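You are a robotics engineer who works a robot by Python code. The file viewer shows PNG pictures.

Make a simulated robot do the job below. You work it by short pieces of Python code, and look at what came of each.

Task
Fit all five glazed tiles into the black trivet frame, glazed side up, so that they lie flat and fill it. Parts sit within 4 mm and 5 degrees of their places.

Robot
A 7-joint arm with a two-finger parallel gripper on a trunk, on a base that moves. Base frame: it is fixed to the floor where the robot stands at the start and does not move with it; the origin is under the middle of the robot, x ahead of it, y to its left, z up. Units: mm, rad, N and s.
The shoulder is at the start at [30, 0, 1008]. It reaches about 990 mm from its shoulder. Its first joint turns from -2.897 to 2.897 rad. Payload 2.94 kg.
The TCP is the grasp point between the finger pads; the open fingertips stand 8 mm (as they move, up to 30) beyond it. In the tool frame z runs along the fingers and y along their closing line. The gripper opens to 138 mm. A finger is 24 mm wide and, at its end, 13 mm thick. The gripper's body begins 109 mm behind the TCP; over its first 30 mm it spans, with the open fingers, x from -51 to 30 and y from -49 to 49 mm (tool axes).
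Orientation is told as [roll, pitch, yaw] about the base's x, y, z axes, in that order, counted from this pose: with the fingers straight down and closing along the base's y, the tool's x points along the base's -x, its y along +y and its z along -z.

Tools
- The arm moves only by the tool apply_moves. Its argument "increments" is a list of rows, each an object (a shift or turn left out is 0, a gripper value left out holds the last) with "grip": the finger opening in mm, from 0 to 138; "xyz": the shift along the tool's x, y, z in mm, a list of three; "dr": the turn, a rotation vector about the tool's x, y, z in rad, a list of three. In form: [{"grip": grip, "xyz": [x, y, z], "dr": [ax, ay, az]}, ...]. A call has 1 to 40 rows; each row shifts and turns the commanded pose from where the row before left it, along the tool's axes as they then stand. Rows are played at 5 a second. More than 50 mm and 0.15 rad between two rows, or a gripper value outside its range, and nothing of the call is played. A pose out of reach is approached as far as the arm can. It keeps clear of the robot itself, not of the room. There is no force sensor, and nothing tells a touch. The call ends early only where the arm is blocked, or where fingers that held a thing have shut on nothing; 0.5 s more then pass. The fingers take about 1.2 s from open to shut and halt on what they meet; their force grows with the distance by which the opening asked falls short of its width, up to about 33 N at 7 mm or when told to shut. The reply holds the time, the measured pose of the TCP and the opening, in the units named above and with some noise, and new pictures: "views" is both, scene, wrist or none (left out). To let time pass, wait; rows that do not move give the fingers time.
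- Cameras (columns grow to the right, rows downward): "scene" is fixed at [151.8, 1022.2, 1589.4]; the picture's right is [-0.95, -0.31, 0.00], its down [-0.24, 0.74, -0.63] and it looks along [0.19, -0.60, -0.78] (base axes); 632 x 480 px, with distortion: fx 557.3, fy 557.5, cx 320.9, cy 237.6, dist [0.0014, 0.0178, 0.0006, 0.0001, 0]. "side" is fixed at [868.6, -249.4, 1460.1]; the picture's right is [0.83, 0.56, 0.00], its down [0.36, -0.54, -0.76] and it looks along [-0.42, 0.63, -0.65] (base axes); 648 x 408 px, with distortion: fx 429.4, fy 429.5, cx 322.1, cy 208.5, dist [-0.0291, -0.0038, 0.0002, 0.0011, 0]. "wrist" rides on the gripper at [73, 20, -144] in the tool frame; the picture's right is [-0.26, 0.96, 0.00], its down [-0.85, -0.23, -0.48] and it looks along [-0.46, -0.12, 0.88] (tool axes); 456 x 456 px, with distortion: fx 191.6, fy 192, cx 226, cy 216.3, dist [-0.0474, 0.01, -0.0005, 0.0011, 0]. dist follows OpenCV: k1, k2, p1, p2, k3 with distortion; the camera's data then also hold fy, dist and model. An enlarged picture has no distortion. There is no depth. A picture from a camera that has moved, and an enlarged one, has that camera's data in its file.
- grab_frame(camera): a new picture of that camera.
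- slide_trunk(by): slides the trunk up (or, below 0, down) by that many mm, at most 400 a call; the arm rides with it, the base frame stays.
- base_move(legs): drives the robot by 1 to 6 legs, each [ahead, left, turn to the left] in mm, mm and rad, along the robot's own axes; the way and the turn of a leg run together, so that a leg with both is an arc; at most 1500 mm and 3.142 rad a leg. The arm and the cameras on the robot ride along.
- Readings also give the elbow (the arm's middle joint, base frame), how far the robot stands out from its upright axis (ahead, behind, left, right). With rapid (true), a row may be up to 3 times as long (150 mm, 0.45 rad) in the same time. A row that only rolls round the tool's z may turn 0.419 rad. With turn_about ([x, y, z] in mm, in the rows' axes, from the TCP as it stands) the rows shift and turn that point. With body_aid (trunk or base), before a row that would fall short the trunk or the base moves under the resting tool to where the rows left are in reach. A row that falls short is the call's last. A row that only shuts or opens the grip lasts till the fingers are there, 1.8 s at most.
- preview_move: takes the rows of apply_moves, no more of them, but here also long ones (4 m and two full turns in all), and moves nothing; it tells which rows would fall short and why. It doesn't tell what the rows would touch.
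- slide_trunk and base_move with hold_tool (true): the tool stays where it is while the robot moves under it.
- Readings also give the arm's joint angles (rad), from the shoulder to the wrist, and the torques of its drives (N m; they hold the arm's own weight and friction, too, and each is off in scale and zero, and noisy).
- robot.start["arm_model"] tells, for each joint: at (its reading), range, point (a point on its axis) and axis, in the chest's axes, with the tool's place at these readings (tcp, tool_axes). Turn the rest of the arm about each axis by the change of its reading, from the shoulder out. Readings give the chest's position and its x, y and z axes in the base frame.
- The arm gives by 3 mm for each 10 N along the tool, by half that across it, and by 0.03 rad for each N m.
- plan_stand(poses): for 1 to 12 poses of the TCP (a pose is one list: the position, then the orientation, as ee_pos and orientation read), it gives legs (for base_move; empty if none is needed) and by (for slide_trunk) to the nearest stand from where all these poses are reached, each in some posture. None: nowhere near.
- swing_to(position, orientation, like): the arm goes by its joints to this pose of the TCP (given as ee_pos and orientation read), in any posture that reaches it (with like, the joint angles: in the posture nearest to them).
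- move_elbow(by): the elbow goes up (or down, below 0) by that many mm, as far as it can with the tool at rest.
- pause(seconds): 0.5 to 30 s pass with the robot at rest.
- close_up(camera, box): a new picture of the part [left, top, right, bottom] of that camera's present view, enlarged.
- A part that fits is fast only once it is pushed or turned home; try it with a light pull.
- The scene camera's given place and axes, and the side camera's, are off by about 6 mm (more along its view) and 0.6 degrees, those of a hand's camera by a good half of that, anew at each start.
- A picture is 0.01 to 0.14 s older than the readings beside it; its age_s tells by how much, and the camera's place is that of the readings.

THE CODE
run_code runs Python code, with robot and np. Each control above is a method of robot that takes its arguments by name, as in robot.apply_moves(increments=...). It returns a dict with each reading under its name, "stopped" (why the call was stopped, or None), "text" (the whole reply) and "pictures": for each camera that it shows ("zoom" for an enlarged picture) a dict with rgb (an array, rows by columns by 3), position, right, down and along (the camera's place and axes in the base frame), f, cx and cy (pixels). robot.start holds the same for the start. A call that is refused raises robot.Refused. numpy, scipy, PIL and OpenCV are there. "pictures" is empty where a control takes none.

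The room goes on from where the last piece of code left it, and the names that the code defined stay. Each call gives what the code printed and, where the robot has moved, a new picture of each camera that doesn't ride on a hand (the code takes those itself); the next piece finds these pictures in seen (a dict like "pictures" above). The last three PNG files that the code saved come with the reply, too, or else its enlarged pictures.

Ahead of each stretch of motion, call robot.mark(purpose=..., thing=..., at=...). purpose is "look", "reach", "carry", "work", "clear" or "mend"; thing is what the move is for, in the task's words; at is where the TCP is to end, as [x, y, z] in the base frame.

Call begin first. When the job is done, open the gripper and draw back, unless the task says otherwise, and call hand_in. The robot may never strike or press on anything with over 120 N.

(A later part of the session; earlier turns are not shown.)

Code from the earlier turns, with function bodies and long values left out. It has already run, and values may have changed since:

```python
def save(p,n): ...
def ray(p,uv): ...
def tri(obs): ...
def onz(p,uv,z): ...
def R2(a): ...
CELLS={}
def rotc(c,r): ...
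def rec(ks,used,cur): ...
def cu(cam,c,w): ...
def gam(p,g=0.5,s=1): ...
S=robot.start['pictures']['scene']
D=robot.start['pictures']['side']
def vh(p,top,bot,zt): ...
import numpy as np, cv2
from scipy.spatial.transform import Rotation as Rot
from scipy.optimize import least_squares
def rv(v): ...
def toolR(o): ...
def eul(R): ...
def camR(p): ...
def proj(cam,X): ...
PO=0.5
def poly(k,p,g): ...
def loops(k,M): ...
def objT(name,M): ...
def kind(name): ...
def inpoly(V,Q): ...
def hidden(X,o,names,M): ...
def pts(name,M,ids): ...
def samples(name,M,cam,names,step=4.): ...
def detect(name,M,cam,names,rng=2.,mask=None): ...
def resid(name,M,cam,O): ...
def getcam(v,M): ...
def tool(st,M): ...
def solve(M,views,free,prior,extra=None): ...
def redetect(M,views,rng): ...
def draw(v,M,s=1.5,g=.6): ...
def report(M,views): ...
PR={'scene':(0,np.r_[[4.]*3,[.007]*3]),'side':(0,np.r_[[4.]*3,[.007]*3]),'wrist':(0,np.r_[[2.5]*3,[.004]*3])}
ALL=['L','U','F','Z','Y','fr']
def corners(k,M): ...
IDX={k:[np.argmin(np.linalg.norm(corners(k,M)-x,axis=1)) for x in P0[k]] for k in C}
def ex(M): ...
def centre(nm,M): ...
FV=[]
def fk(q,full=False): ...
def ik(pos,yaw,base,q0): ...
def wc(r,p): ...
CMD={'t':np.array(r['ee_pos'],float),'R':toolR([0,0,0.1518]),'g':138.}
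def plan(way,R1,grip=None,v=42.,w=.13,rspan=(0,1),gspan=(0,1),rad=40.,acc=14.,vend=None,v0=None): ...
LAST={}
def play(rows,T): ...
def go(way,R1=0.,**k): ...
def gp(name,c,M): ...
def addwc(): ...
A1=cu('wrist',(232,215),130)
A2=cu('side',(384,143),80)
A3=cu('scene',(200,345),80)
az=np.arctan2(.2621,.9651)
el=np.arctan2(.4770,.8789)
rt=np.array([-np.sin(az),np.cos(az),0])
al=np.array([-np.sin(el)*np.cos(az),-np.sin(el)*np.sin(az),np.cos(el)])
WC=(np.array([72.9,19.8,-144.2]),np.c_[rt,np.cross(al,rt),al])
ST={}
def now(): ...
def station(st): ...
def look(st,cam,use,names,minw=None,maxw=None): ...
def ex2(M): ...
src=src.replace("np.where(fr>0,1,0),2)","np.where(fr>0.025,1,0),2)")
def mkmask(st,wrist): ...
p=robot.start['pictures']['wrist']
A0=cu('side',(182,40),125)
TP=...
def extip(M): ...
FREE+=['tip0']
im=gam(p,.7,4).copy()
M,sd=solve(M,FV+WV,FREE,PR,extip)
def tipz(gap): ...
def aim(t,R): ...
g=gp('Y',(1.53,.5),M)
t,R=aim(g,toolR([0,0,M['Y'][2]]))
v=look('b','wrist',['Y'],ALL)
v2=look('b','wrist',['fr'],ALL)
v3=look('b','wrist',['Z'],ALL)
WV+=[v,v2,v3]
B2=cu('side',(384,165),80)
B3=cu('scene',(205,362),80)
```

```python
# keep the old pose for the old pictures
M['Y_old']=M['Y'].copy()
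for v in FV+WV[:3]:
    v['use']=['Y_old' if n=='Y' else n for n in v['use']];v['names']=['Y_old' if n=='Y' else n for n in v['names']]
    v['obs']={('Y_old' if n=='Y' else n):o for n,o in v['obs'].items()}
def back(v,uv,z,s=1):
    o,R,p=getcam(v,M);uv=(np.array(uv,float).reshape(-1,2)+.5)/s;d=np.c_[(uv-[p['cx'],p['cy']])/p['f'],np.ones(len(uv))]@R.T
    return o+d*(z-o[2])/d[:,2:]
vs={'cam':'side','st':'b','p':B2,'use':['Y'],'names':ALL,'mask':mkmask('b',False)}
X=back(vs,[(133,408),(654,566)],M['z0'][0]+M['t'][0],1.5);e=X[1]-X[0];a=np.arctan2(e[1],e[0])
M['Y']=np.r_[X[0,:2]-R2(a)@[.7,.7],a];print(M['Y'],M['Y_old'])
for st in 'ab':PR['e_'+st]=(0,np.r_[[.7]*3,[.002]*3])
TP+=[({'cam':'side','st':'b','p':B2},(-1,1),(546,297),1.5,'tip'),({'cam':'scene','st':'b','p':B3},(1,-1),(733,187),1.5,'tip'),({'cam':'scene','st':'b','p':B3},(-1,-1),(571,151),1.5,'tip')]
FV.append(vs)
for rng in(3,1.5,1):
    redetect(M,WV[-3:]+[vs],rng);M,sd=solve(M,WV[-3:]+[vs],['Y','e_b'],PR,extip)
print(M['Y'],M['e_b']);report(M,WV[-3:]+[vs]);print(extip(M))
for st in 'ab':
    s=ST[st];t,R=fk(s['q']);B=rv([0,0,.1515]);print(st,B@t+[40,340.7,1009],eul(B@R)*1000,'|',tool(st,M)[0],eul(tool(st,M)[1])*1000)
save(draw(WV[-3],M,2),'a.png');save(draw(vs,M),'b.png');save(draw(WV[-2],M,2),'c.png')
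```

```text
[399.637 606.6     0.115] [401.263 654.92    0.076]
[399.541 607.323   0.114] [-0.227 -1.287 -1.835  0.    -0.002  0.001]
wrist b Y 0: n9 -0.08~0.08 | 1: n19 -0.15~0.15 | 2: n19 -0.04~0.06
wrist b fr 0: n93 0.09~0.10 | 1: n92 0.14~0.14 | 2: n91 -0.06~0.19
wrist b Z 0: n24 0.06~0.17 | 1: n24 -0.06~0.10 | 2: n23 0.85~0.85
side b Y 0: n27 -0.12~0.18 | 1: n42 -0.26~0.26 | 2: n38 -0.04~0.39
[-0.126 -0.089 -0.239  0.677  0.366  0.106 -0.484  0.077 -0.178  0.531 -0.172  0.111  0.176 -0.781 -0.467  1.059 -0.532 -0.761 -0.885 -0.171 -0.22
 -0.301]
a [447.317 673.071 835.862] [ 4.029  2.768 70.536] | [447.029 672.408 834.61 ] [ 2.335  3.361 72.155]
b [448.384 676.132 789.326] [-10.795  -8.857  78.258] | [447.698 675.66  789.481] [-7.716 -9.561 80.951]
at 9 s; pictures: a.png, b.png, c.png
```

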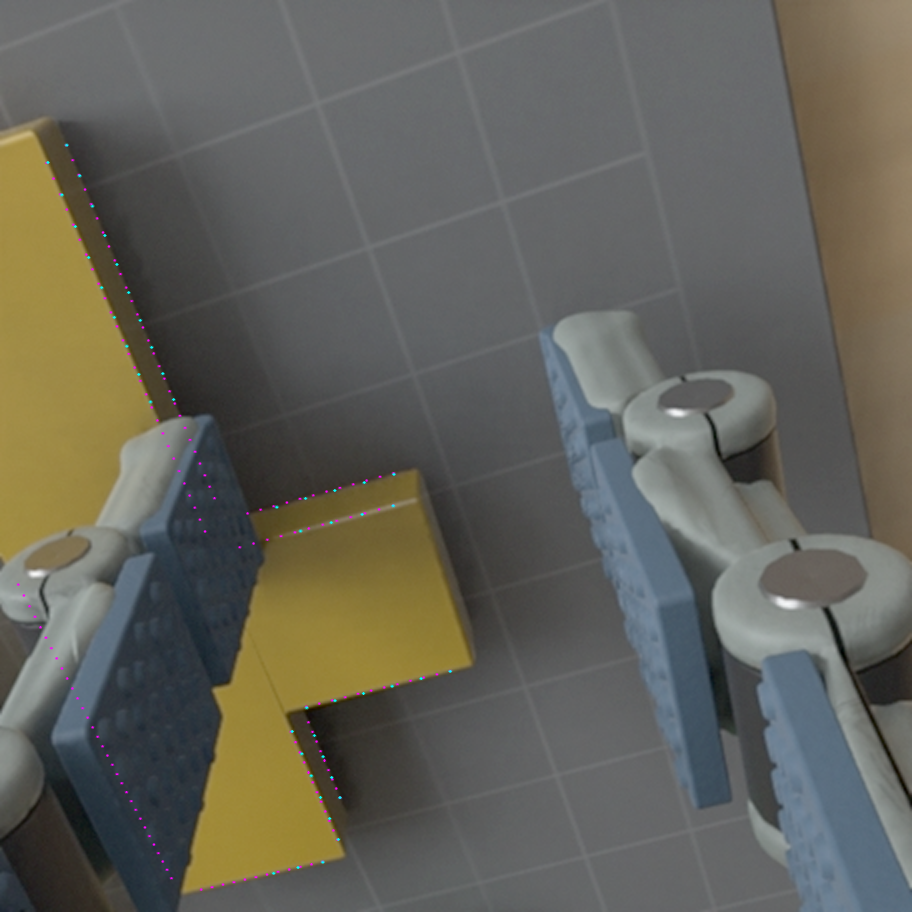

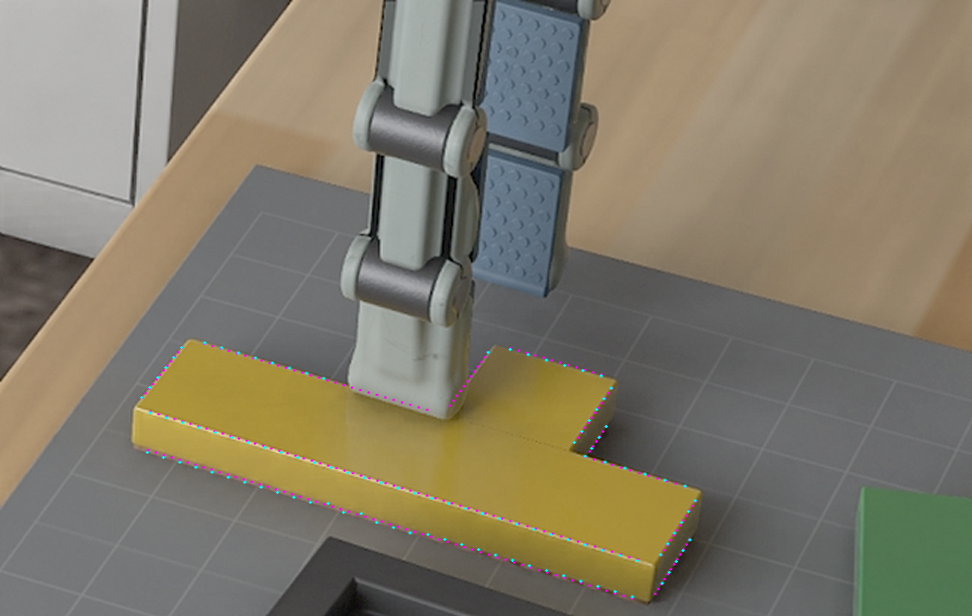

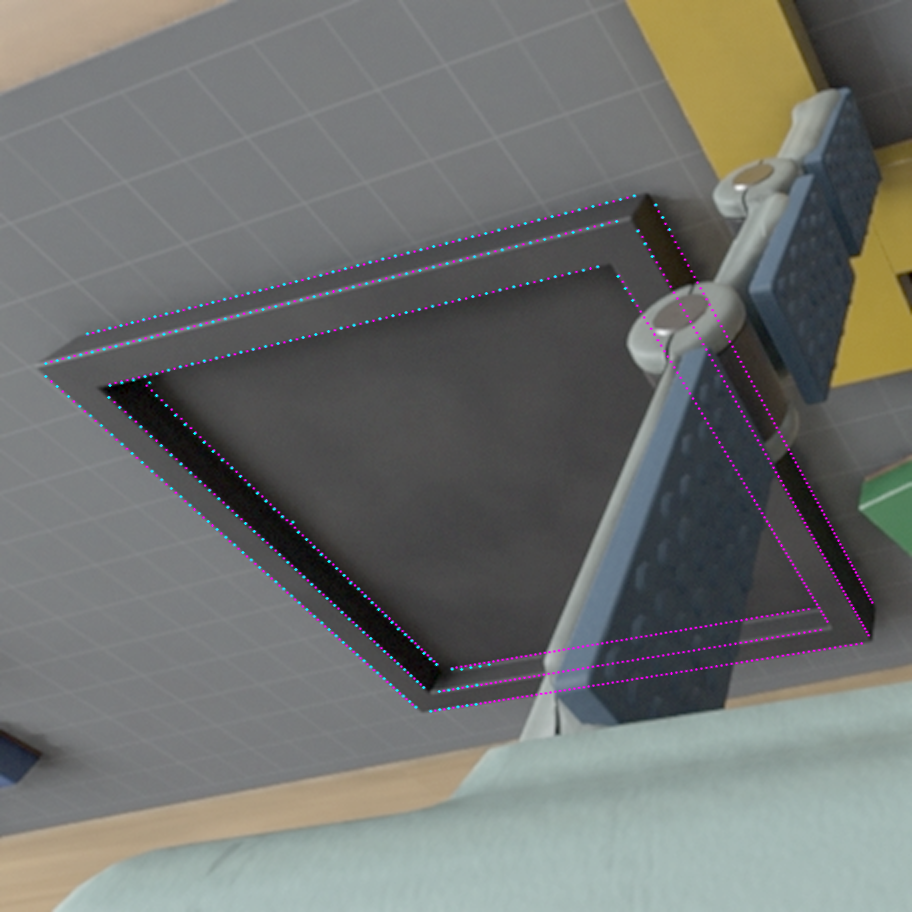

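```python
def tipp(gap): return tipz(gap)+1.1   # touching length, from the contact just seen
g=gp('Y',(1.52,.5),M);g[2]+=M['t'][0]-6+tipp(30)
t=g+[.3,.6,0];print(t)
robot.mark(purpose='mend',thing='yellow tile',at=g.tolist())
r=go([np.r_[CMD['t'][:2],806],np.r_[t[:2],806],t],toolR([-.002,-.003,M['Y'][2]]),grip=42,gspan=(.25,1),rspan=(.2,.7),v=16,acc=7,vend=4,rad=12);station('c')
PR['e_c']=PR['e_b']
WV+=[look('c','wrist',[k],ALL) for k in('Y','fr','Z')]
redetect(M,WV[-3:],2);report(M,WV[-3:])
save(draw(WV[-3],M,2),'a.png')
C2=cu('side',(380,172),80);save(gam(C2,.7,1.5),'b.png')
```

```text
[446.189 629.304 784.414]
rows 7 stopped None t 10.2 ee [444.6, 630.1, 785.9] [0.0, -0.004, 0.112] gap 42.5 
 cmd [446.189 629.304 784.414] [-0.002 -0.003  0.114] 
 q [-0.173, 0.579, 0.407, 1.883, -0.326, 0.742, 0.805] tau [0.41, -15.81, 2.03, -5.9, -0.15, -0.03, 0.11] chest [39.0, 340.8, 1008.4]
c tool [446.312 630.22  785.546] [  3.384  -1.535 111.175] -cmd [0.124 0.916 1.132] [ 5.185  2.062 -3.227]
wrist c Y 0: n35 0.23~0.30 | 1: n7 0.68~0.68 | 2: n7 1.93~1.93
wrist c fr 0: n86 0.12~0.44 | 1: n95 -0.15~0.34 | 2: n92 -0.08~0.36
wrist c Z 0: n9 0.10~0.13 | 1: n7 0.79~0.79 | 2: n7 1.81~1.81
at 10 s; pictures: scene, side, a.png, b.png
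```

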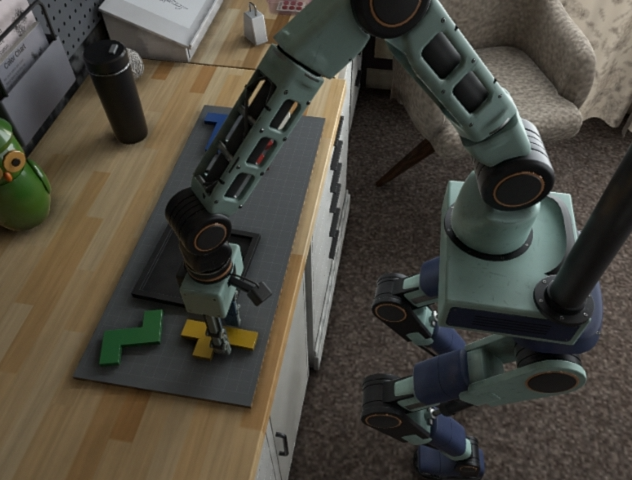

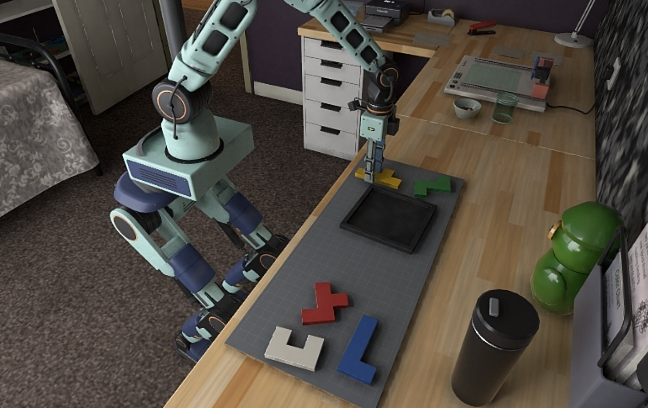

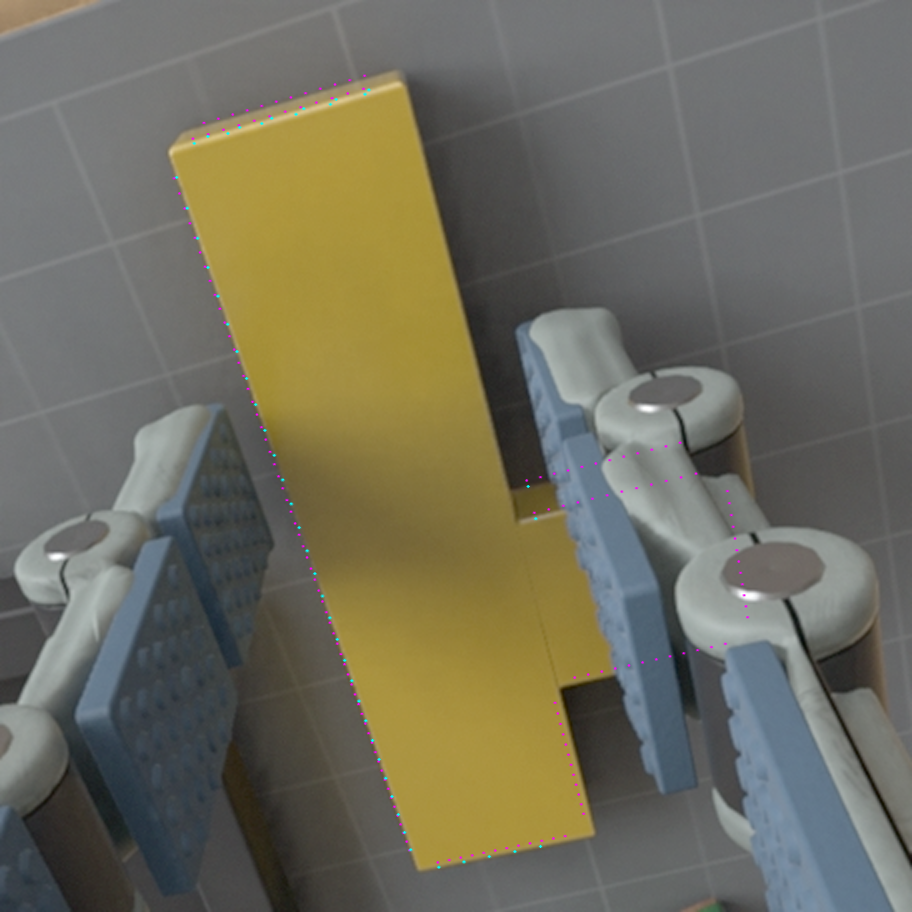

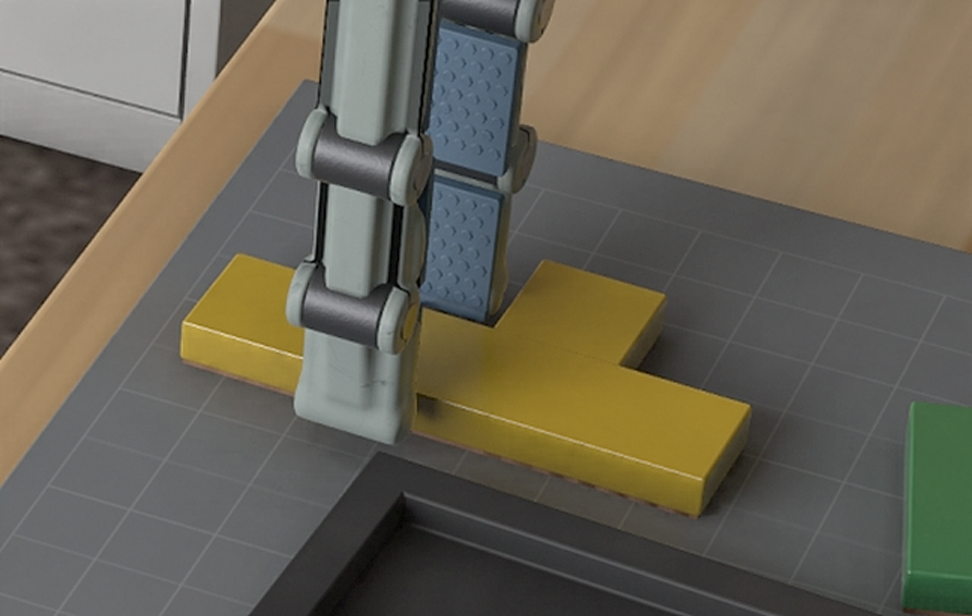

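```python
src=src.replace("[.2,.3,.4])","[.2,.25,.4 if nm[0]=='f' else 1.])");exec(src)
import time
t0=time.time()
FV.append({'cam':'side','st':'c','p':C2,'use':['Y'],'names':ALL,'mask':mkmask('c',False)})
FREE=['scene','side','wrist','tip','tip0','p','g','t','z0','W','w','h','hf','Y_old','e_0','e_a','e_b','e_c']+ALL;PR['e_0']=PR['e_a']
M,sd=solve(M,WV[-3:],['e_c'],PR)
redetect(M,WV[-3:]+FV[-1:],1.2);M,sd=solve(M,FV+WV,FREE,PR,extip)
for k in FREE:print(k,M[k],sd[k])
report(M,WV[-3:])
for st in'abc':t,R=tool(st,M);print(st,t,eul(R)*1000,'tcp over tile top',t[2]-M['z0']-M['t'])
print(time.time()-t0)
```

```text
scene [-0.553  0.359  6.852 -0.002 -0.001  0.005] [1.053 1.299 1.348 0.    0.001 0.002]
side [ 0.86   3.625  4.137 -0.002 -0.006  0.007] [1.983 2.329 1.091 0.    0.001 0.002]
wrist [-1.598 -1.018  7.936  0.006  0.     0.001] [0.311 0.326 1.088 0.001 0.001 0.002]
tip [11.936 23.456 28.896] [0.143 0.222 1.353]
tip0 [12.096 69.747  7.976] [0.311 0.665 0.199]
p [31.877] [0.072]
g [1.367] [0.061]
t [11.342] [0.113]
z0 [748.841] [1.298]
W [183.82] [0.387]
w [161.475] [0.341]
h [12.432] [0.108]
hf [4.04] [0.127]
Y_old [401.366 655.393   0.076] [0.43  0.445 0.003]
e_0 [ 0.255  0.447  0.289  0.    -0.    -0.   ] [0.668 0.664 0.66  0.002 0.002 0.002]
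e_a [ 0.123  0.401  0.557  0.     0.001 -0.001] [0.41  0.412 0.434 0.001 0.001 0.001]
e_b [-0.116 -0.884 -1.159  0.001 -0.001  0.001] [0.408 0.416 0.43  0.001 0.001 0.001]
e_c [-0.27  -0.085 -0.021 -0.002 -0.    -0.   ] [0.416 0.396 0.44  0.001 0.001 0.001]
L [673.737  89.796   0.148] [1.259 1.428 0.003]
U [551.535  37.805   0.307] [1.363 1.368 0.003]
F [568.488 131.832   0.703] [1.178 1.209 0.003]
Z [576.335 617.759   0.424] [0.549 0.542 0.003]
Y [399.637 607.751   0.114] [0.453 0.429 0.003]
fr [561.19  506.71    0.089] [0.576 0.595 0.002]
wrist c Y 0: n36 -0.06~0.07 | 1: n7 0.09~0.09 | 2: n3 -0.07~0.07
wrist c fr 0: n88 0.06~0.08 | 1: n96 0.06~0.07 | 2: n100 -0.06~0.11
wrist c Z 0: n9 0.08~0.08 | 1: n7 -0.07~0.07 | 2: n7 1.30~1.30
a [447.152 672.809 835.167] [ 2.623  4.152 71.486] tcp over tile top [74.983]
b [447.81  676.064 790.157] [-7.186 -8.614 80.329] tcp over tile top [29.973]
c [446.042 630.135 785.525] [  1.136  -1.365 110.744] tcp over tile top [25.341]
2.1621739864349365
at 10 s; pictures: none, as the robot has not moved
```

```python
def tipp(gap): return tipz(gap)+1.0
def grip(g,n=1):
    return play([{'grip':float(g)}]*n,[(CMD['t'],CMD['R'])])
_st=station
def station(st): _st(st);PR['e_'+st]=PR['e_a']
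robot.mark(purpose='reach',thing='yellow tile',at=CMD['t'].tolist())
r=grip(22);station('d')
def to6(name,M):
    t,R=objT(name,M);return np.r_[t,Rot.from_matrix(R).as_rotvec()]
def measure(st,k,guess,static,cams=('wrist','side','scene'),rngs=(3,1.5,1.),ref=None,sig=(3,.02),show=True):
    """pose of the held tile k, and of the tool, against the things that lie still"""
    nm=k+'_h'+st;M[nm]=np.array(guess);PR[nm]=(M[nm].copy(),np.r_[[sig[0]]*3,[sig[1]]*3]);names=static+[nm];V=[]
    for c in cams:
        V.append(look(st,c,[nm],names))
        for rf in(ref or[['fr']]):V.append(look(st,c,rf,names))
    for rng in rngs:
        redetect(M,V,rng);m,sd=solve(M,V,[nm,'e_'+st],PR);M.update(m)
    t,R=tool(st,M);to,Ro=objT(nm,M);rel=(R.T@(to-t),R.T@Ro)
    if show:report(M,V)
    print('tool',t,eul(R)*1000,'-cmd',t-CMD['t'],Rot.from_matrix(R@CMD['R'].T).as_rotvec()*1000)
    print('tile',to,Rot.from_matrix(Ro).as_euler('xyz')*1000,'sd',sd[nm][:3],sd[nm][3:]*1000)
    print('tcp in tile',Ro.T@(t-to),eul(Ro.T@R)*1000)
    HV[st]=V;return nm,rel
HV={}
nm,rel=measure('d','Y',to6('Y',M),['L','U','F','Z','fr'])
save(draw(HV['d'][0],M,2),'a.png');save(draw(HV['d'][2],M),'b.png')
```

```text
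rows 1 stopped None t 11.0 ee [444.5, 629.9, 785.9] [0.002, -0.003, 0.111] gap 31.2 
 cmd [446.189 629.304 784.414] [-0.002 -0.003  0.114] 
 q [-0.173, 0.579, 0.407, 1.883, -0.328, 0.742, 0.805] tau [0.22, -15.95, 2.2, -6.28, 0.0, -0.15, 0.01] chest [39.0, 340.7, 1008.4]
d tool [446.251 629.995 785.583] [  2.085  -1.699 110.628] -cmd [0.062 0.691 1.169] [ 3.913  1.752 -3.776]
wrist d Y_hd 0: n33 -0.04~0.04 | 1: n6 -0.02~0.03 | 2: n6 -0.14~0.14
wrist d fr 0: n83 0.06~0.07 | 1: n92 0.03~0.04 | 2: n94 -0.03~0.06
side d Y_hd 0: n26 -0.04~0.09 | 1: n33 -0.10~0.10 | 2: n31 0.07~0.15
side d fr 0: n165 0.02~0.08 | 1: n166 -0.12~0.12 | 2: n160 -0.09~0.55
scene d Y_hd 0: n20 -0.13~0.13 | 1: n28 -0.22~0.23 | 2: n28 0.15~0.15
scene d fr 0: n27 -0.33~0.35 | 1: n32 0.00~0.00 | 2: n31 -0.18~0.18
tool [446.009 629.79  785.561] [  0.065  -1.742 110.479] -cmd [-0.18   0.486  1.146] [ 1.911  1.481 -3.931]
tile [399.609 608.327 748.869] [ -0.085  -0.146 111.206] sd [0.087 0.127 0.192] [3.52  2.191 1.527]
tcp in tile [48.501 16.178 36.686] [ 0.15  -1.596 -0.728]
at 11 s; pictures: scene, side, a.png, b.png
```

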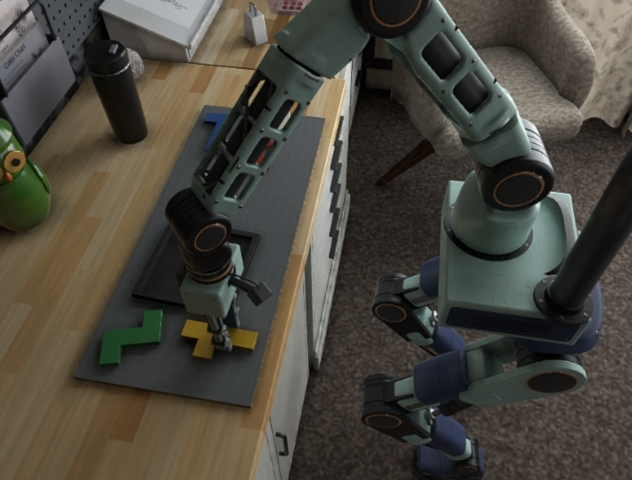

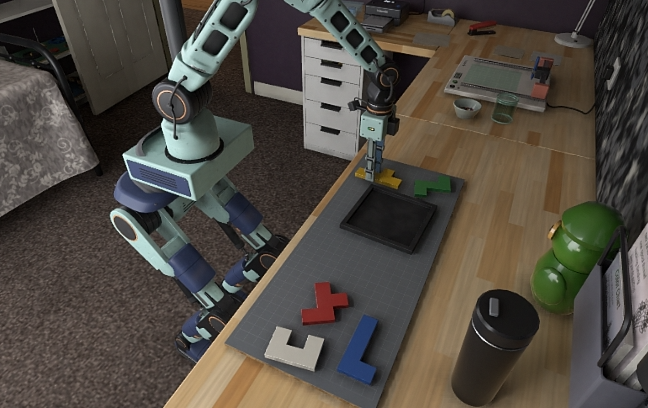

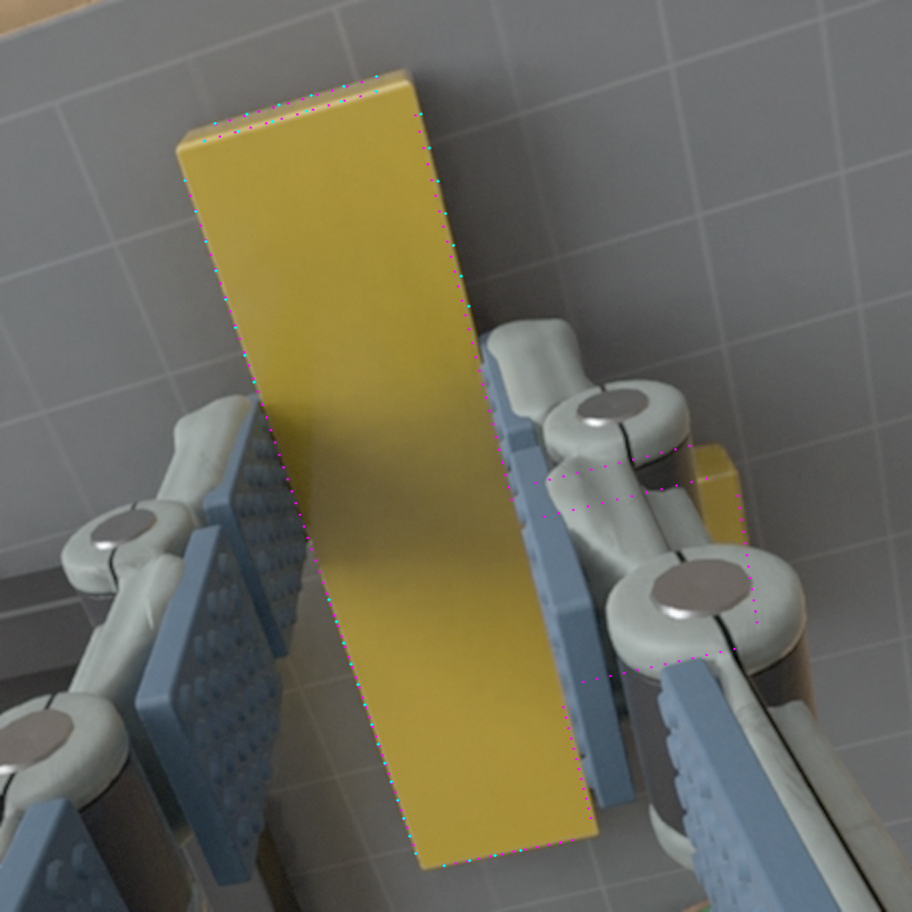

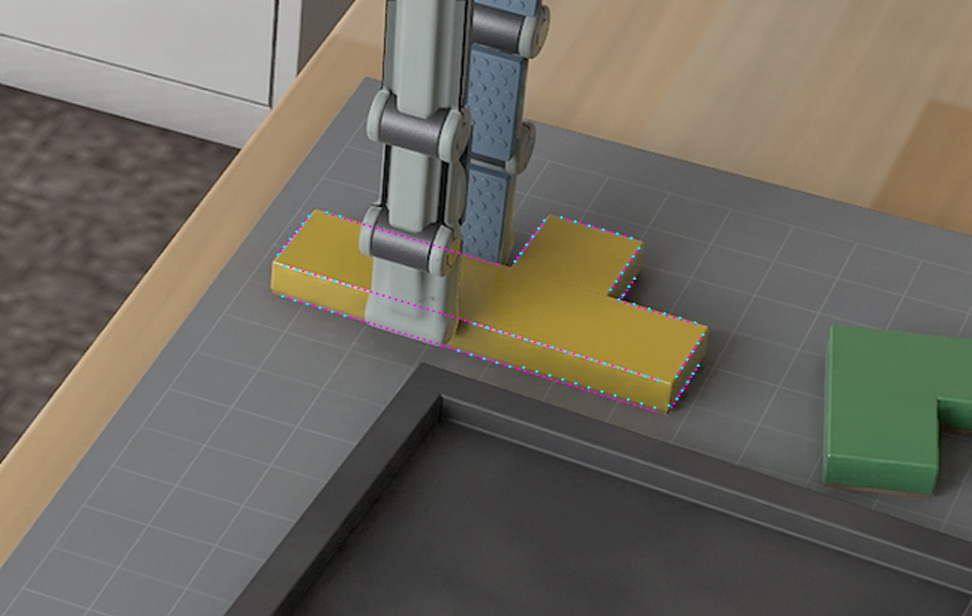

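```python
SOL={'L':(2,5,5),'U':(3,0,5),'F':(1,4,2),'Z':(0,0,0),'Y':(0,1,0)}
BIAS={'Y':(.3,-.4,0),'Z':(-.3,-.3,0),'U':(-.4,.3,0),'F':(0,0,0),'L':(.3,.2,0)}
def target(k,hgt,b=None):
    r_,i,j=SOL[k];b=BIAS[k] if b is None else b;tf,Rf=objT('fr',M);p=M['p'][0]
    cen=np.r_[(np.mean(CELLS[k],0)+.5)*p,0];R0=rv([0,0,r_*np.pi/2]);R1=rv([0,0,r_*np.pi/2+b[2]])
    return tf+Rf@(np.array([(i-2.5)*p+b[0],(j-2.5)*p+b[1],M['hf'][0]+hgt])+R0@cen-R1@cen),Rf@R1
def cmdfor(k,hgt,rel,st,b=None,mix=1.):
    to,Ro=target(k,hgt,b);R=Ro@rel[1].T;t=to-R@rel[0];ts,Rs=tool(st,M)
    return t-mix*(ts-CMD['t']),rv(-mix*Rot.from_matrix(Rs@CMD['R'].T).as_rotvec())@R
def held(st,rel):
    t,R=tool(st,M);return np.r_[t+R@rel[0],Rot.from_matrix(R@rel[1]).as_rotvec()]
def infr(nm,z=0):
    t,R=objT(nm,M);tf,Rf=objT('fr',M);V=loops(kind(nm),M)[0][0];return (np.c_[V,np.full(len(V),z)]@R.T+t-tf)@Rf-[0,0,M['hf'][0]]
def err(nm):
    k=kind(nm);t,R=objT(nm,M);to,Ro=target(k,0,(0,0,0));Rf=objT('fr',M)[1];cen=np.r_[(np.mean(CELLS[k],0)+.5)*M['p'][0],0]
    e=Rf.T@(t+R@cen-to-Ro@cen);a=Rf.T@Rot.from_matrix(R@Ro.T).as_rotvec();z=infr(nm)[:,2]
    print(nm,'off nominal',e,'mrad',a*1000,'bottom over floor %.1f..%.1f'%(z.min(),z.max()));return e,a
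t,R=cmdfor('Y',15,rel,'d',mix=.6);print(t)
robot.mark(purpose='carry',thing='yellow tile',at=(t-[0,0,11]).tolist())
r=go([np.r_[CMD['t'][:2],835],np.r_[t[:2],835],t],R,v=36,acc=10,vend=4,rad=22,rspan=(.15,.85));station('e')
nm,rel=measure('e','Y',held('e',rel),['L','U','F','Z','fr']);err(nm)
save(draw(HV['e'][0],M,2),'a.png');save(draw(HV['e'][2],M),'b.png');save(draw(HV['e'][1],M,2),'c.png')
```

```text
[567.975 442.846 803.879]
rows 12 stopped None t 13.7 ee [566.8, 443.4, 805.7] [0.0, -0.006, 0.095] gap 30.6 
 cmd [567.975 442.846 803.879] [-0.001 -0.002  0.091] 
 q [0.241, 0.614, 0.377, 1.737, -0.291, 0.84, 0.326] tau [1.26, -17.79, 2.0, -6.91, -0.03, -0.11, 0.03] chest [39.1, 340.8, 1008.2]
e tool [567.967 443.483 803.696] [ 0.979 -4.306 96.058] -cmd [-0.008  0.637 -0.183] [ 2.222 -1.728  5.202]
wrist e Y_he 0: n34 -0.40~0.40 | 1: n6 -0.14~0.14 | 2: n6 -0.32~0.32
wrist e fr 0: n138 0.03~0.17 | 1: n66 0.00~0.15 | 2: n58 -0.06~0.15
side e Y_he 0: n26 -0.08~0.13 | 1: n32 -0.00~0.02 | 2: n31 -0.02~0.08
side e fr 0: n126 -0.01~0.06 | 1: n139 -0.07~0.07 | 2: n132 -0.11~0.47
scene e Y_he 0: n27 -0.03~0.05 | 1: n29 -0.19~0.19 | 2: n29 0.07~0.11
scene e fr 0: n127 -0.11~0.13 | 1: n128 0.03~0.04 | 2: n128 -0.16~0.16
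tool [568.517 444.675 804.628] [-0.666 -4.071 95.059] -cmd [0.542 1.829 0.749] [ 0.561 -1.648  4.198]
tile [521.843 424.419 768.244] [-0.869 -1.166 94.397] sd [0.092 0.129 0.18 ] [3.519 2.014 1.63 ]
tcp in tile [48.417 15.735 36.341] [ 0.204 -2.905  0.659]
Y_he off nominal [ 1.176  1.58  15.422] mrad [-0.866 -1.169  5.168] bottom over floor 15.3..15.5
at 14 s; pictures: scene, side, a.png, b.png, c.png
```

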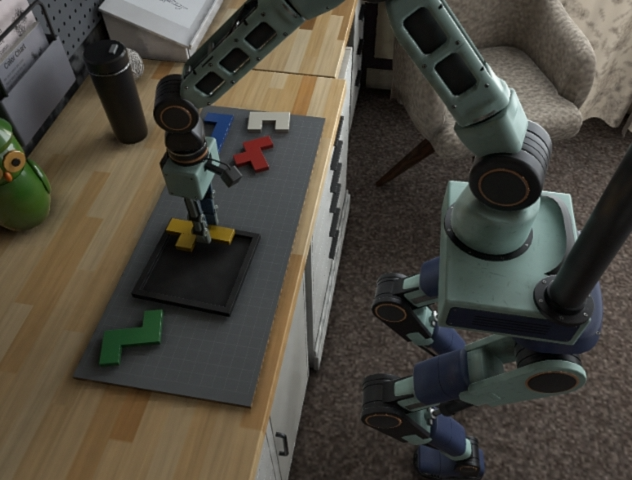

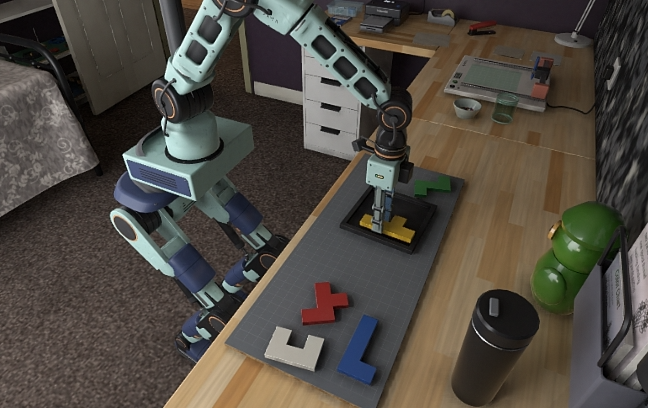

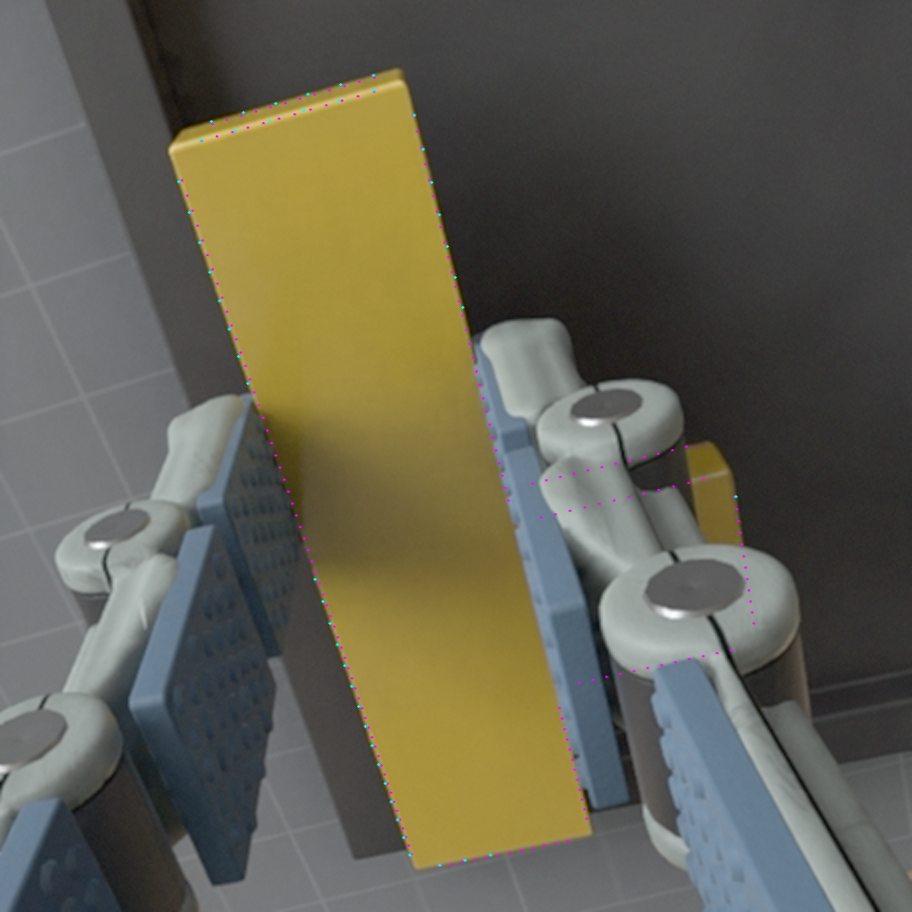

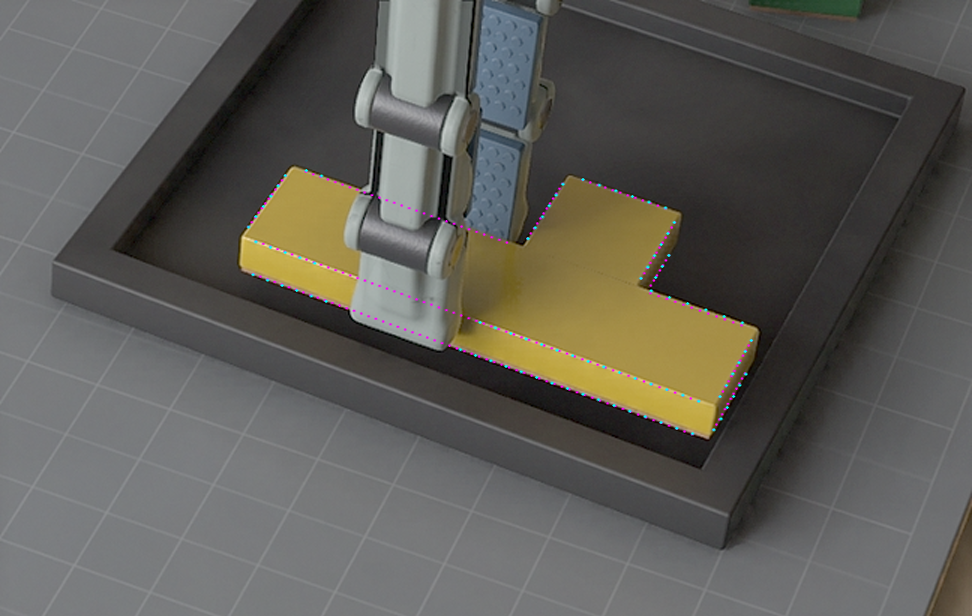

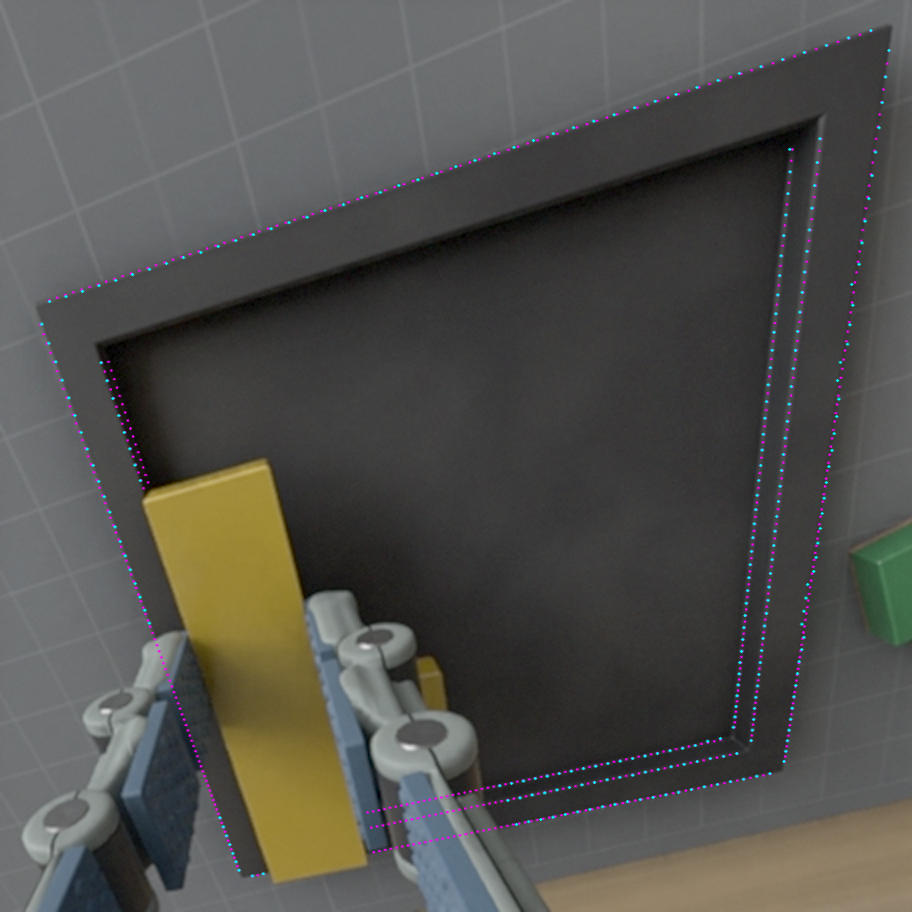

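```python
names=['L','U','F','Z','fr',nm]
for cam,c,ws in(('wrist',(235,205),(140,150,161,175,200,228,260,300)),('side',(390,228),(100,108,115,124,140)),('scene',(200,240),(100,105,113,124,140))):
  for w in ws:
    v={'cam':cam,'st':'e','p':cu(cam,c,w),'use':[nm,'fr'],'names':names,'mask':mkmask('e',cam=='wrist')}
    redetect(M,[v],1.3);cm=getcam(v,M);o=[]
    for n_,O in v['obs'].items():
        O=O[O[:,4]<2];r_=resid(n_,M,cm,O)*O[:,9]
        s=least_squares(lambda x:O[:,7:9]@x-r_,[0,0],loss='soft_l1',f_scale=.3);o+=[n_,s.x,s.x/O[:,9].mean()]
    print(cam,w,v['p']['f'],v['p']['cx'],v['p']['cy'],v['p']['rgb'].shape,*o)
```

```text
wrist 140 615.5 198.7 264.8 (456, 456, 3) Y_he [1.377 0.17 ] [0.395 0.049] fr [-0.077  0.191] [-0.024  0.061]
wrist 150 573.5 200.5 262.5 (456, 456, 3) Y_he [1.233 0.19 ] [0.379 0.059] fr [-0.175  0.301] [-0.06   0.103]
wrist 161 529.6 202.8 259.9 (456, 456, 3) Y_he [1.269 0.177] [0.423 0.059] fr [-0.117  0.3  ] [-0.043  0.11 ]
wrist 175 492.0 204.4 257.7 (456, 456, 3) Y_he [1.137 0.104] [0.408 0.037] fr [-0.165  0.209] [-0.065  0.082]
wrist 200 425.7 207.6 253.8 (456, 456, 3) Y_he [ 1.029 -0.09 ] [ 0.427 -0.037] fr [-0.319  0.103] [-0.146  0.047]
wrist 228 371.1 210.1 250.6 (456, 456, 3) Y_he [ 0.902 -0.105] [ 0.429 -0.05 ] fr [-0.353  0.072] [-0.184  0.037]
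wrist 260 323.0 212.5 247.8 (456, 456, 3) Y_he [ 0.829 -0.146] [ 0.453 -0.08 ] fr [-0.368 -0.018] [-0.215 -0.011]
wrist 300 277.6 214.7 245.2 (456, 456, 3) Y_he [ 0.672 -0.081] [ 0.438 -0.053] fr [-0.188  0.076] [-0.124  0.05 ]
side 100 2776.4 -115.8 78.8 (411, 648, 3) Y_he [ 0.051 -0.134] [ 0.018 -0.048] fr [ 0.097 -0.251] [ 0.036 -0.094]
side 108 2572.7 -83.6 88.1 (411, 648, 3) Y_he [ 0.21  -0.079] [ 0.082 -0.031] fr [ 0.267 -0.083] [ 0.108 -0.034]
side 115 2393.3 -55.2 96.3 (411, 648, 3) Y_he [-0.033  0.027] [-0.014  0.011] fr [ 0.057 -0.056] [ 0.025 -0.024]
side 124 2238.8 -30.9 103.3 (411, 648, 3) Y_he [ 0.011 -0.099] [ 0.005 -0.044] fr [ 0.118 -0.113] [ 0.055 -0.053]
side 140 1982.9 9.7 115.0 (411, 648, 3) Y_he [ 0.022 -0.07 ] [ 0.011 -0.036] fr [ 0.136 -0.041] [ 0.072 -0.021]
scene 100 3511.6 1077.7 224.4 (479, 632, 3) Y_he [-0.08  -0.549] [-0.024 -0.165] fr [-0.204  0.069] [-0.062  0.021]
scene 105 3336.2 1039.7 224.9 (479, 632, 3) Y_he [ 0.059 -0.405] [ 0.019 -0.128] fr [0.013 0.156] [0.004 0.049]
scene 113 3102.2 988.9 225.9 (479, 632, 3) Y_he [ 0.064 -0.466] [ 0.022 -0.159] fr [ 0.071 -0.23 ] [ 0.024 -0.078]
scene 124 2838.6 931.5 227.0 (479, 632, 3) Y_he [-0.061 -0.48 ] [-0.023 -0.179] fr [ 0.103 -0.339] [ 0.038 -0.125]
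scene 140 2516.1 861.6 228.6 (479, 632, 3) Y_he [ 0.05 -0.5 ] [ 0.021 -0.21 ] fr [ 0.156 -0.245] [ 0.065 -0.101]
at 14 s; pictures: 101_zoom.png, 102_zoom.png, 103_zoom.png
```

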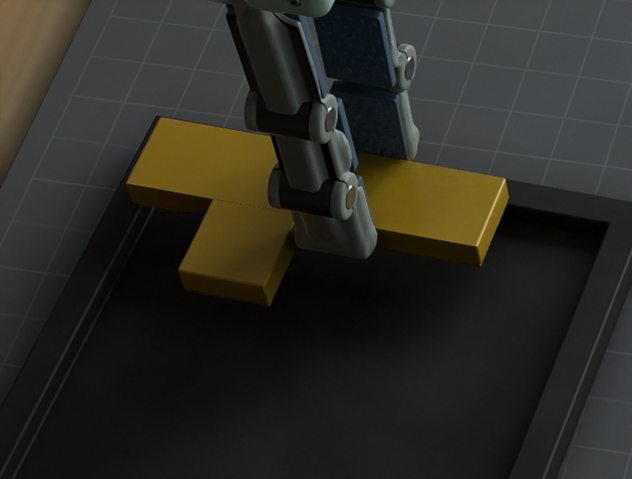

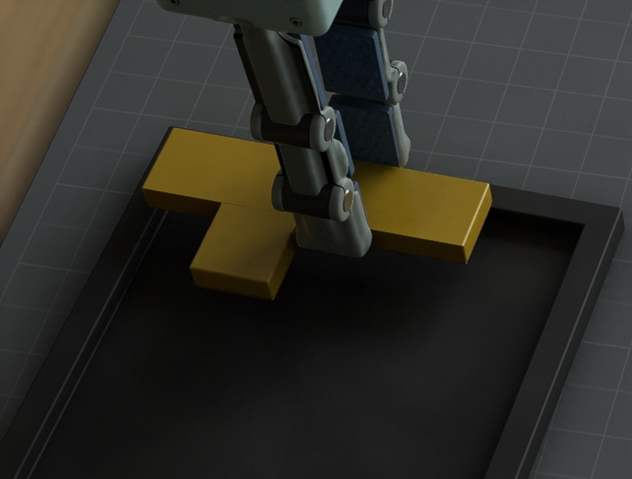

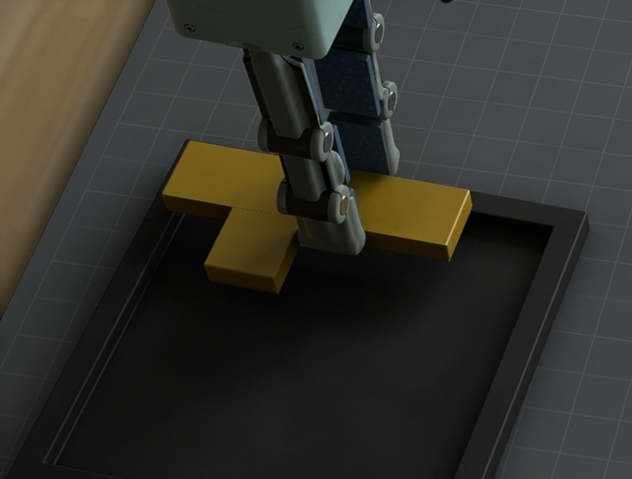

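```python
def getcam(v,M):
    p=v['p'];k=M['k_'+v['cam']]
    if 'G' not in p: p['G']=(255*(np.asarray(p['rgb'])/255.)**0.6).astype(np.float32)
    if 'R' not in p: p['R']=camR(p)
    p=dict(p,k=k)
    if v['cam']!='wrist':
        c=M[v['cam']];return p['position']+c[:3],rv(c[3:])@p['R'],p
    t,R=tool(v['st'],M);c=M['wrist']
    return t+R@(WC[0]+c[:3]),R@rv(c[3:])@WC[1],p
_proj=proj
def proj(cam,X):
    o,R,p=cam
    if p.get('dist') is not None:return _proj(cam,X)
    q=(X-o)@R;n=q[:,:2]/np.maximum(q[:,2:],1e-3);k=p['k']
    return (n*[1+k[0],1+k[0]+k[1]]+k[2:4])*p['f']+[p['cx'],p['cy']]-PO
for c in('wrist','scene','side'):M['k_'+c]=np.zeros(4);PR['k_'+c]=(0,np.array([.007,.002,.01,.01]))
HU=HV['d']+HV['e']
FREE+=['k_wrist','k_scene','k_side','e_d','e_e','Y_hd','Y_he']
m,sd=solve(M,FV+WV+HU,FREE,PR,extip);M.update(m)
for k in FREE:print(k,M[k]*(1000 if k[0]=='k' else 1),sd[k]*(1000 if k[0]=='k' else 1))
report(M,FV+WV+HU);err('Y_he')
for st in'abcde':t,R=tool(st,M);print(st,t,eul(R)*1000,'tcp over tile top',t[2]-M['z0']-M['t'])
for st in'de':t,R=tool(st,M);to,Ro=objT('Y_h'+st,M);print('tcp in tile',Ro.T@(t-to),eul(Ro.T@R)*1000)
```

```text
scene [-1.216  2.29   2.496  0.003 -0.     0.005] [1.371 2.464 2.85  0.003 0.002 0.002]
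side [ 1.197  0.093  4.644 -0.003 -0.005  0.007] [1.945 2.46  1.944 0.003 0.003 0.002]
wrist [-1.562 -0.648  7.577  0.008 -0.001  0.003] [0.643 0.414 1.255 0.001 0.002 0.002]
tip [11.933 23.492 29.144] [0.142 0.221 1.256]
tip0 [12.097 69.66   7.973] [0.311 0.648 0.199]
p [31.883] [0.069]
g [1.246] [0.058]
t [11.351] [0.093]
z0 [748.451] [1.213]
W [184.066] [0.376]
w [161.596] [0.33]
h [12.511] [0.085]
hf [4.118] [0.098]
Y_old [401.362 655.487   0.075] [0.369 0.403 0.002]
e_0 [ 0.16   0.359  0.334  0.    -0.     0.   ] [0.666 0.648 0.654 0.002 0.002 0.002]
e_a [ 0.176  0.368  0.342  0.001  0.001 -0.001] [0.35  0.359 0.391 0.001 0.001 0.001]
e_b [-0.064 -0.941 -1.41   0.001 -0.001  0.001] [0.338 0.365 0.361 0.001 0.001 0.001]
e_c [-0.281 -0.244 -0.26  -0.001  0.    -0.   ] [0.332 0.327 0.372 0.001 0.001 0.001]
L [673.238  88.483   0.147] [1.015 1.211 0.002]
U [550.812  36.618   0.306] [1.051 1.201 0.003]
F [567.928 130.802   0.702] [0.91  1.03  0.002]
Z [576.425 617.456   0.422] [0.448 0.421 0.002]
Y [399.584 607.747   0.112] [0.371 0.38  0.002]
fr [561.161 506.204   0.088] [0.445 0.437 0.002]
k_wrist [ 2.275 -0.523 -0.511  1.613] [4.161 1.405 1.672 3.467]
k_scene [-1.287  1.403 -0.805  9.649] [3.257 1.495 2.694 3.421]
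k_side [ 1.14   1.608 -1.822  2.268] [3.178 1.664 2.245 3.992]
e_d [-0.264 -0.378 -0.241 -0.001 -0.    -0.   ] [0.337 0.332 0.406 0.001 0.001 0.001]
e_e [ 0.266  0.671  0.974 -0.001 -0.    -0.001] [0.459 0.49  0.377 0.001 0.001 0.001]
Y_hd [399.553 608.304 748.57   -0.002   0.      0.109] [0.37  0.379 1.217 0.004 0.002 0.002]
Y_he [521.633 423.889 767.978  -0.002  -0.001   0.093] [0.495 0.512 1.189 0.004 0.002 0.002]
scene  L 0: n42 0.11~0.11 | 1: n42 -0.00~0.04 | 2: n41 0.75~0.75
scene  U 0: n42 -0.01~0.07 | 1: n19 0.16~0.16 | 2: n19 1.11~1.11
scene  F 0: n40 -0.07~0.13 | 1: n36 0.07~0.11 | 2: n31 0.45~0.45
scene  Z 0: n40 0.13~0.16 | 1: n40 0.08~0.09 | 2: n40 0.61~0.61
scene  Y_old 0: n42 -0.02~0.04 | 1: n38 -0.19~0.22 | 2: n37 0.12~0.12
scene  fr 0: n166 -0.01~0.13 | 1: n166 0.07~0.09 | 2: n164 -0.20~0.20
side  L 0: n42 0.08~0.10 | 1: n36 0.01~0.03 | 2: n34 -0.29~0.34
side  U 0: n39 -0.02~0.16 | 1: n42 0.05~0.05 | 2: n40 0.54~0.54
side  F 0: n42 -0.07~0.09 | 1: n20 -0.06~0.08 | 2: n20 0.90~0.90
side  Z 0: n40 0.08~0.11 | 1: n26 0.10~0.13 | 2: n22 0.95~0.95
side  Y_old 0: n38 -0.20~0.21 | 1: n42 -0.09~0.12 | 2: n39 -0.06~0.10
side  fr 0: n166 -0.04~0.06 | 1: n166 -0.00~0.11 | 2: n162 0.04~0.45
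side b Y 0: n27 -0.13~0.16 | 1: n42 -0.17~0.18 | 2: n38 0.11~0.12
side c Y 0: n28 -0.10~0.12 | 1: n32 0.06~0.06 | 2: n31 0.22~0.22
wrist a Y_old 0: n56 -0.13~0.13 | 2: n1 0.42~0.42
wrist a Z 0: n25 0.12~0.12 | 1: n21 0.03~0.05 | 2: n21 1.01~1.01
wrist a fr 0: n87 0.08~0.09 | 1: n91 0.12~0.12 | 2: n92 -0.03~0.06
wrist b Y 0: n9 -0.06~0.06 | 1: n19 -0.12~0.12 | 2: n19 0.09~0.09
wrist b fr 0: n93 0.08~0.09 | 1: n92 0.07~0.07 | 2: n91 0.03~0.08
wrist b Z 0: n24 0.08~0.14 | 1: n24 0.03~0.04 | 2: n23 1.20~1.20
wrist c Y 0: n36 -0.07~0.08 | 1: n7 0.17~0.17 | 2: n3 0.01~0.01
wrist c fr 0: n88 0.07~0.10 | 1: n96 0.06~0.08 | 2: n100 -0.04~0.10
wrist c Z 0: n9 0.06~0.06 | 1: n7 -0.03~0.03 | 2: n7 1.32~1.32
wrist d Y_hd 0: n33 -0.05~0.05 | 1: n6 0.04~0.04 | 2: n6 -0.08~0.08
wrist d fr 0: n83 0.07~0.09 | 1: n92 0.04~0.04 | 2: n94 -0.01~0.08
side d Y_hd 0: n26 -0.04~0.08 | 1: n33 -0.10~0.10 | 2: n31 0.10~0.15
side d fr 0: n165 0.01~0.07 | 1: n166 -0.06~0.07 | 2: n160 0.02~0.50
scene d Y_hd 0: n20 -0.08~0.11 | 1: n28 -0.18~0.19 | 2: n28 0.19~0.19
scene d fr 0: n27 -0.21~0.22 | 1: n32 0.02~0.06 | 2: n31 -0.16~0.16
wrist e Y_he 0: n34 -0.33~0.33 | 1: n6 -0.12~0.12 | 2: n6 -0.29~0.29
wrist e fr 0: n138 0.05~0.18 | 1: n66 0.02~0.13 | 2: n58 -0.05~0.15
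side e Y_he 0: n26 -0.12~0.21 | 1: n32 0.01~0.02 | 2: n31 0.02~0.12
side e fr 0: n126 -0.01~0.04 | 1: n139 -0.03~0.08 | 2: n132 0.02~0.42
scene e Y_he 0: n27 0.03~0.05 | 1: n29 -0.13~0.17 | 2: n29 0.16~0.16
scene e fr 0: n127 -0.06~0.12 | 1: n128 0.03~0.07 | 2: n128 -0.16~0.16
Y_he off nominal [ 1.125  1.515 15.408] mrad [-2.435 -0.794  5.198] bottom over floor 15.3..15.5
a [447.206 672.776 834.952] [ 2.975  3.98  71.514] tcp over tile top [75.15]
b [447.861 676.006 789.906] [-6.519 -8.55  80.427] tcp over tile top [30.104]
c [446.031 629.976 785.286] [  1.912  -1.317 110.785] tcp over tile top [25.484]
d [445.986 629.618 785.342] [  0.936  -1.711 110.615] tcp over tile top [25.54]
e [568.233 444.154 804.67 ] [-0.126 -4.455 95.159] tcp over tile top [44.868]
tcp in tile [48.475 16.059 36.808] [ 2.466 -1.945  1.182]
tcp in tile [48.306 15.768 36.692] [ 2.313 -3.672  2.295]
at 14 s; pictures: none, as the robot has not moved
```

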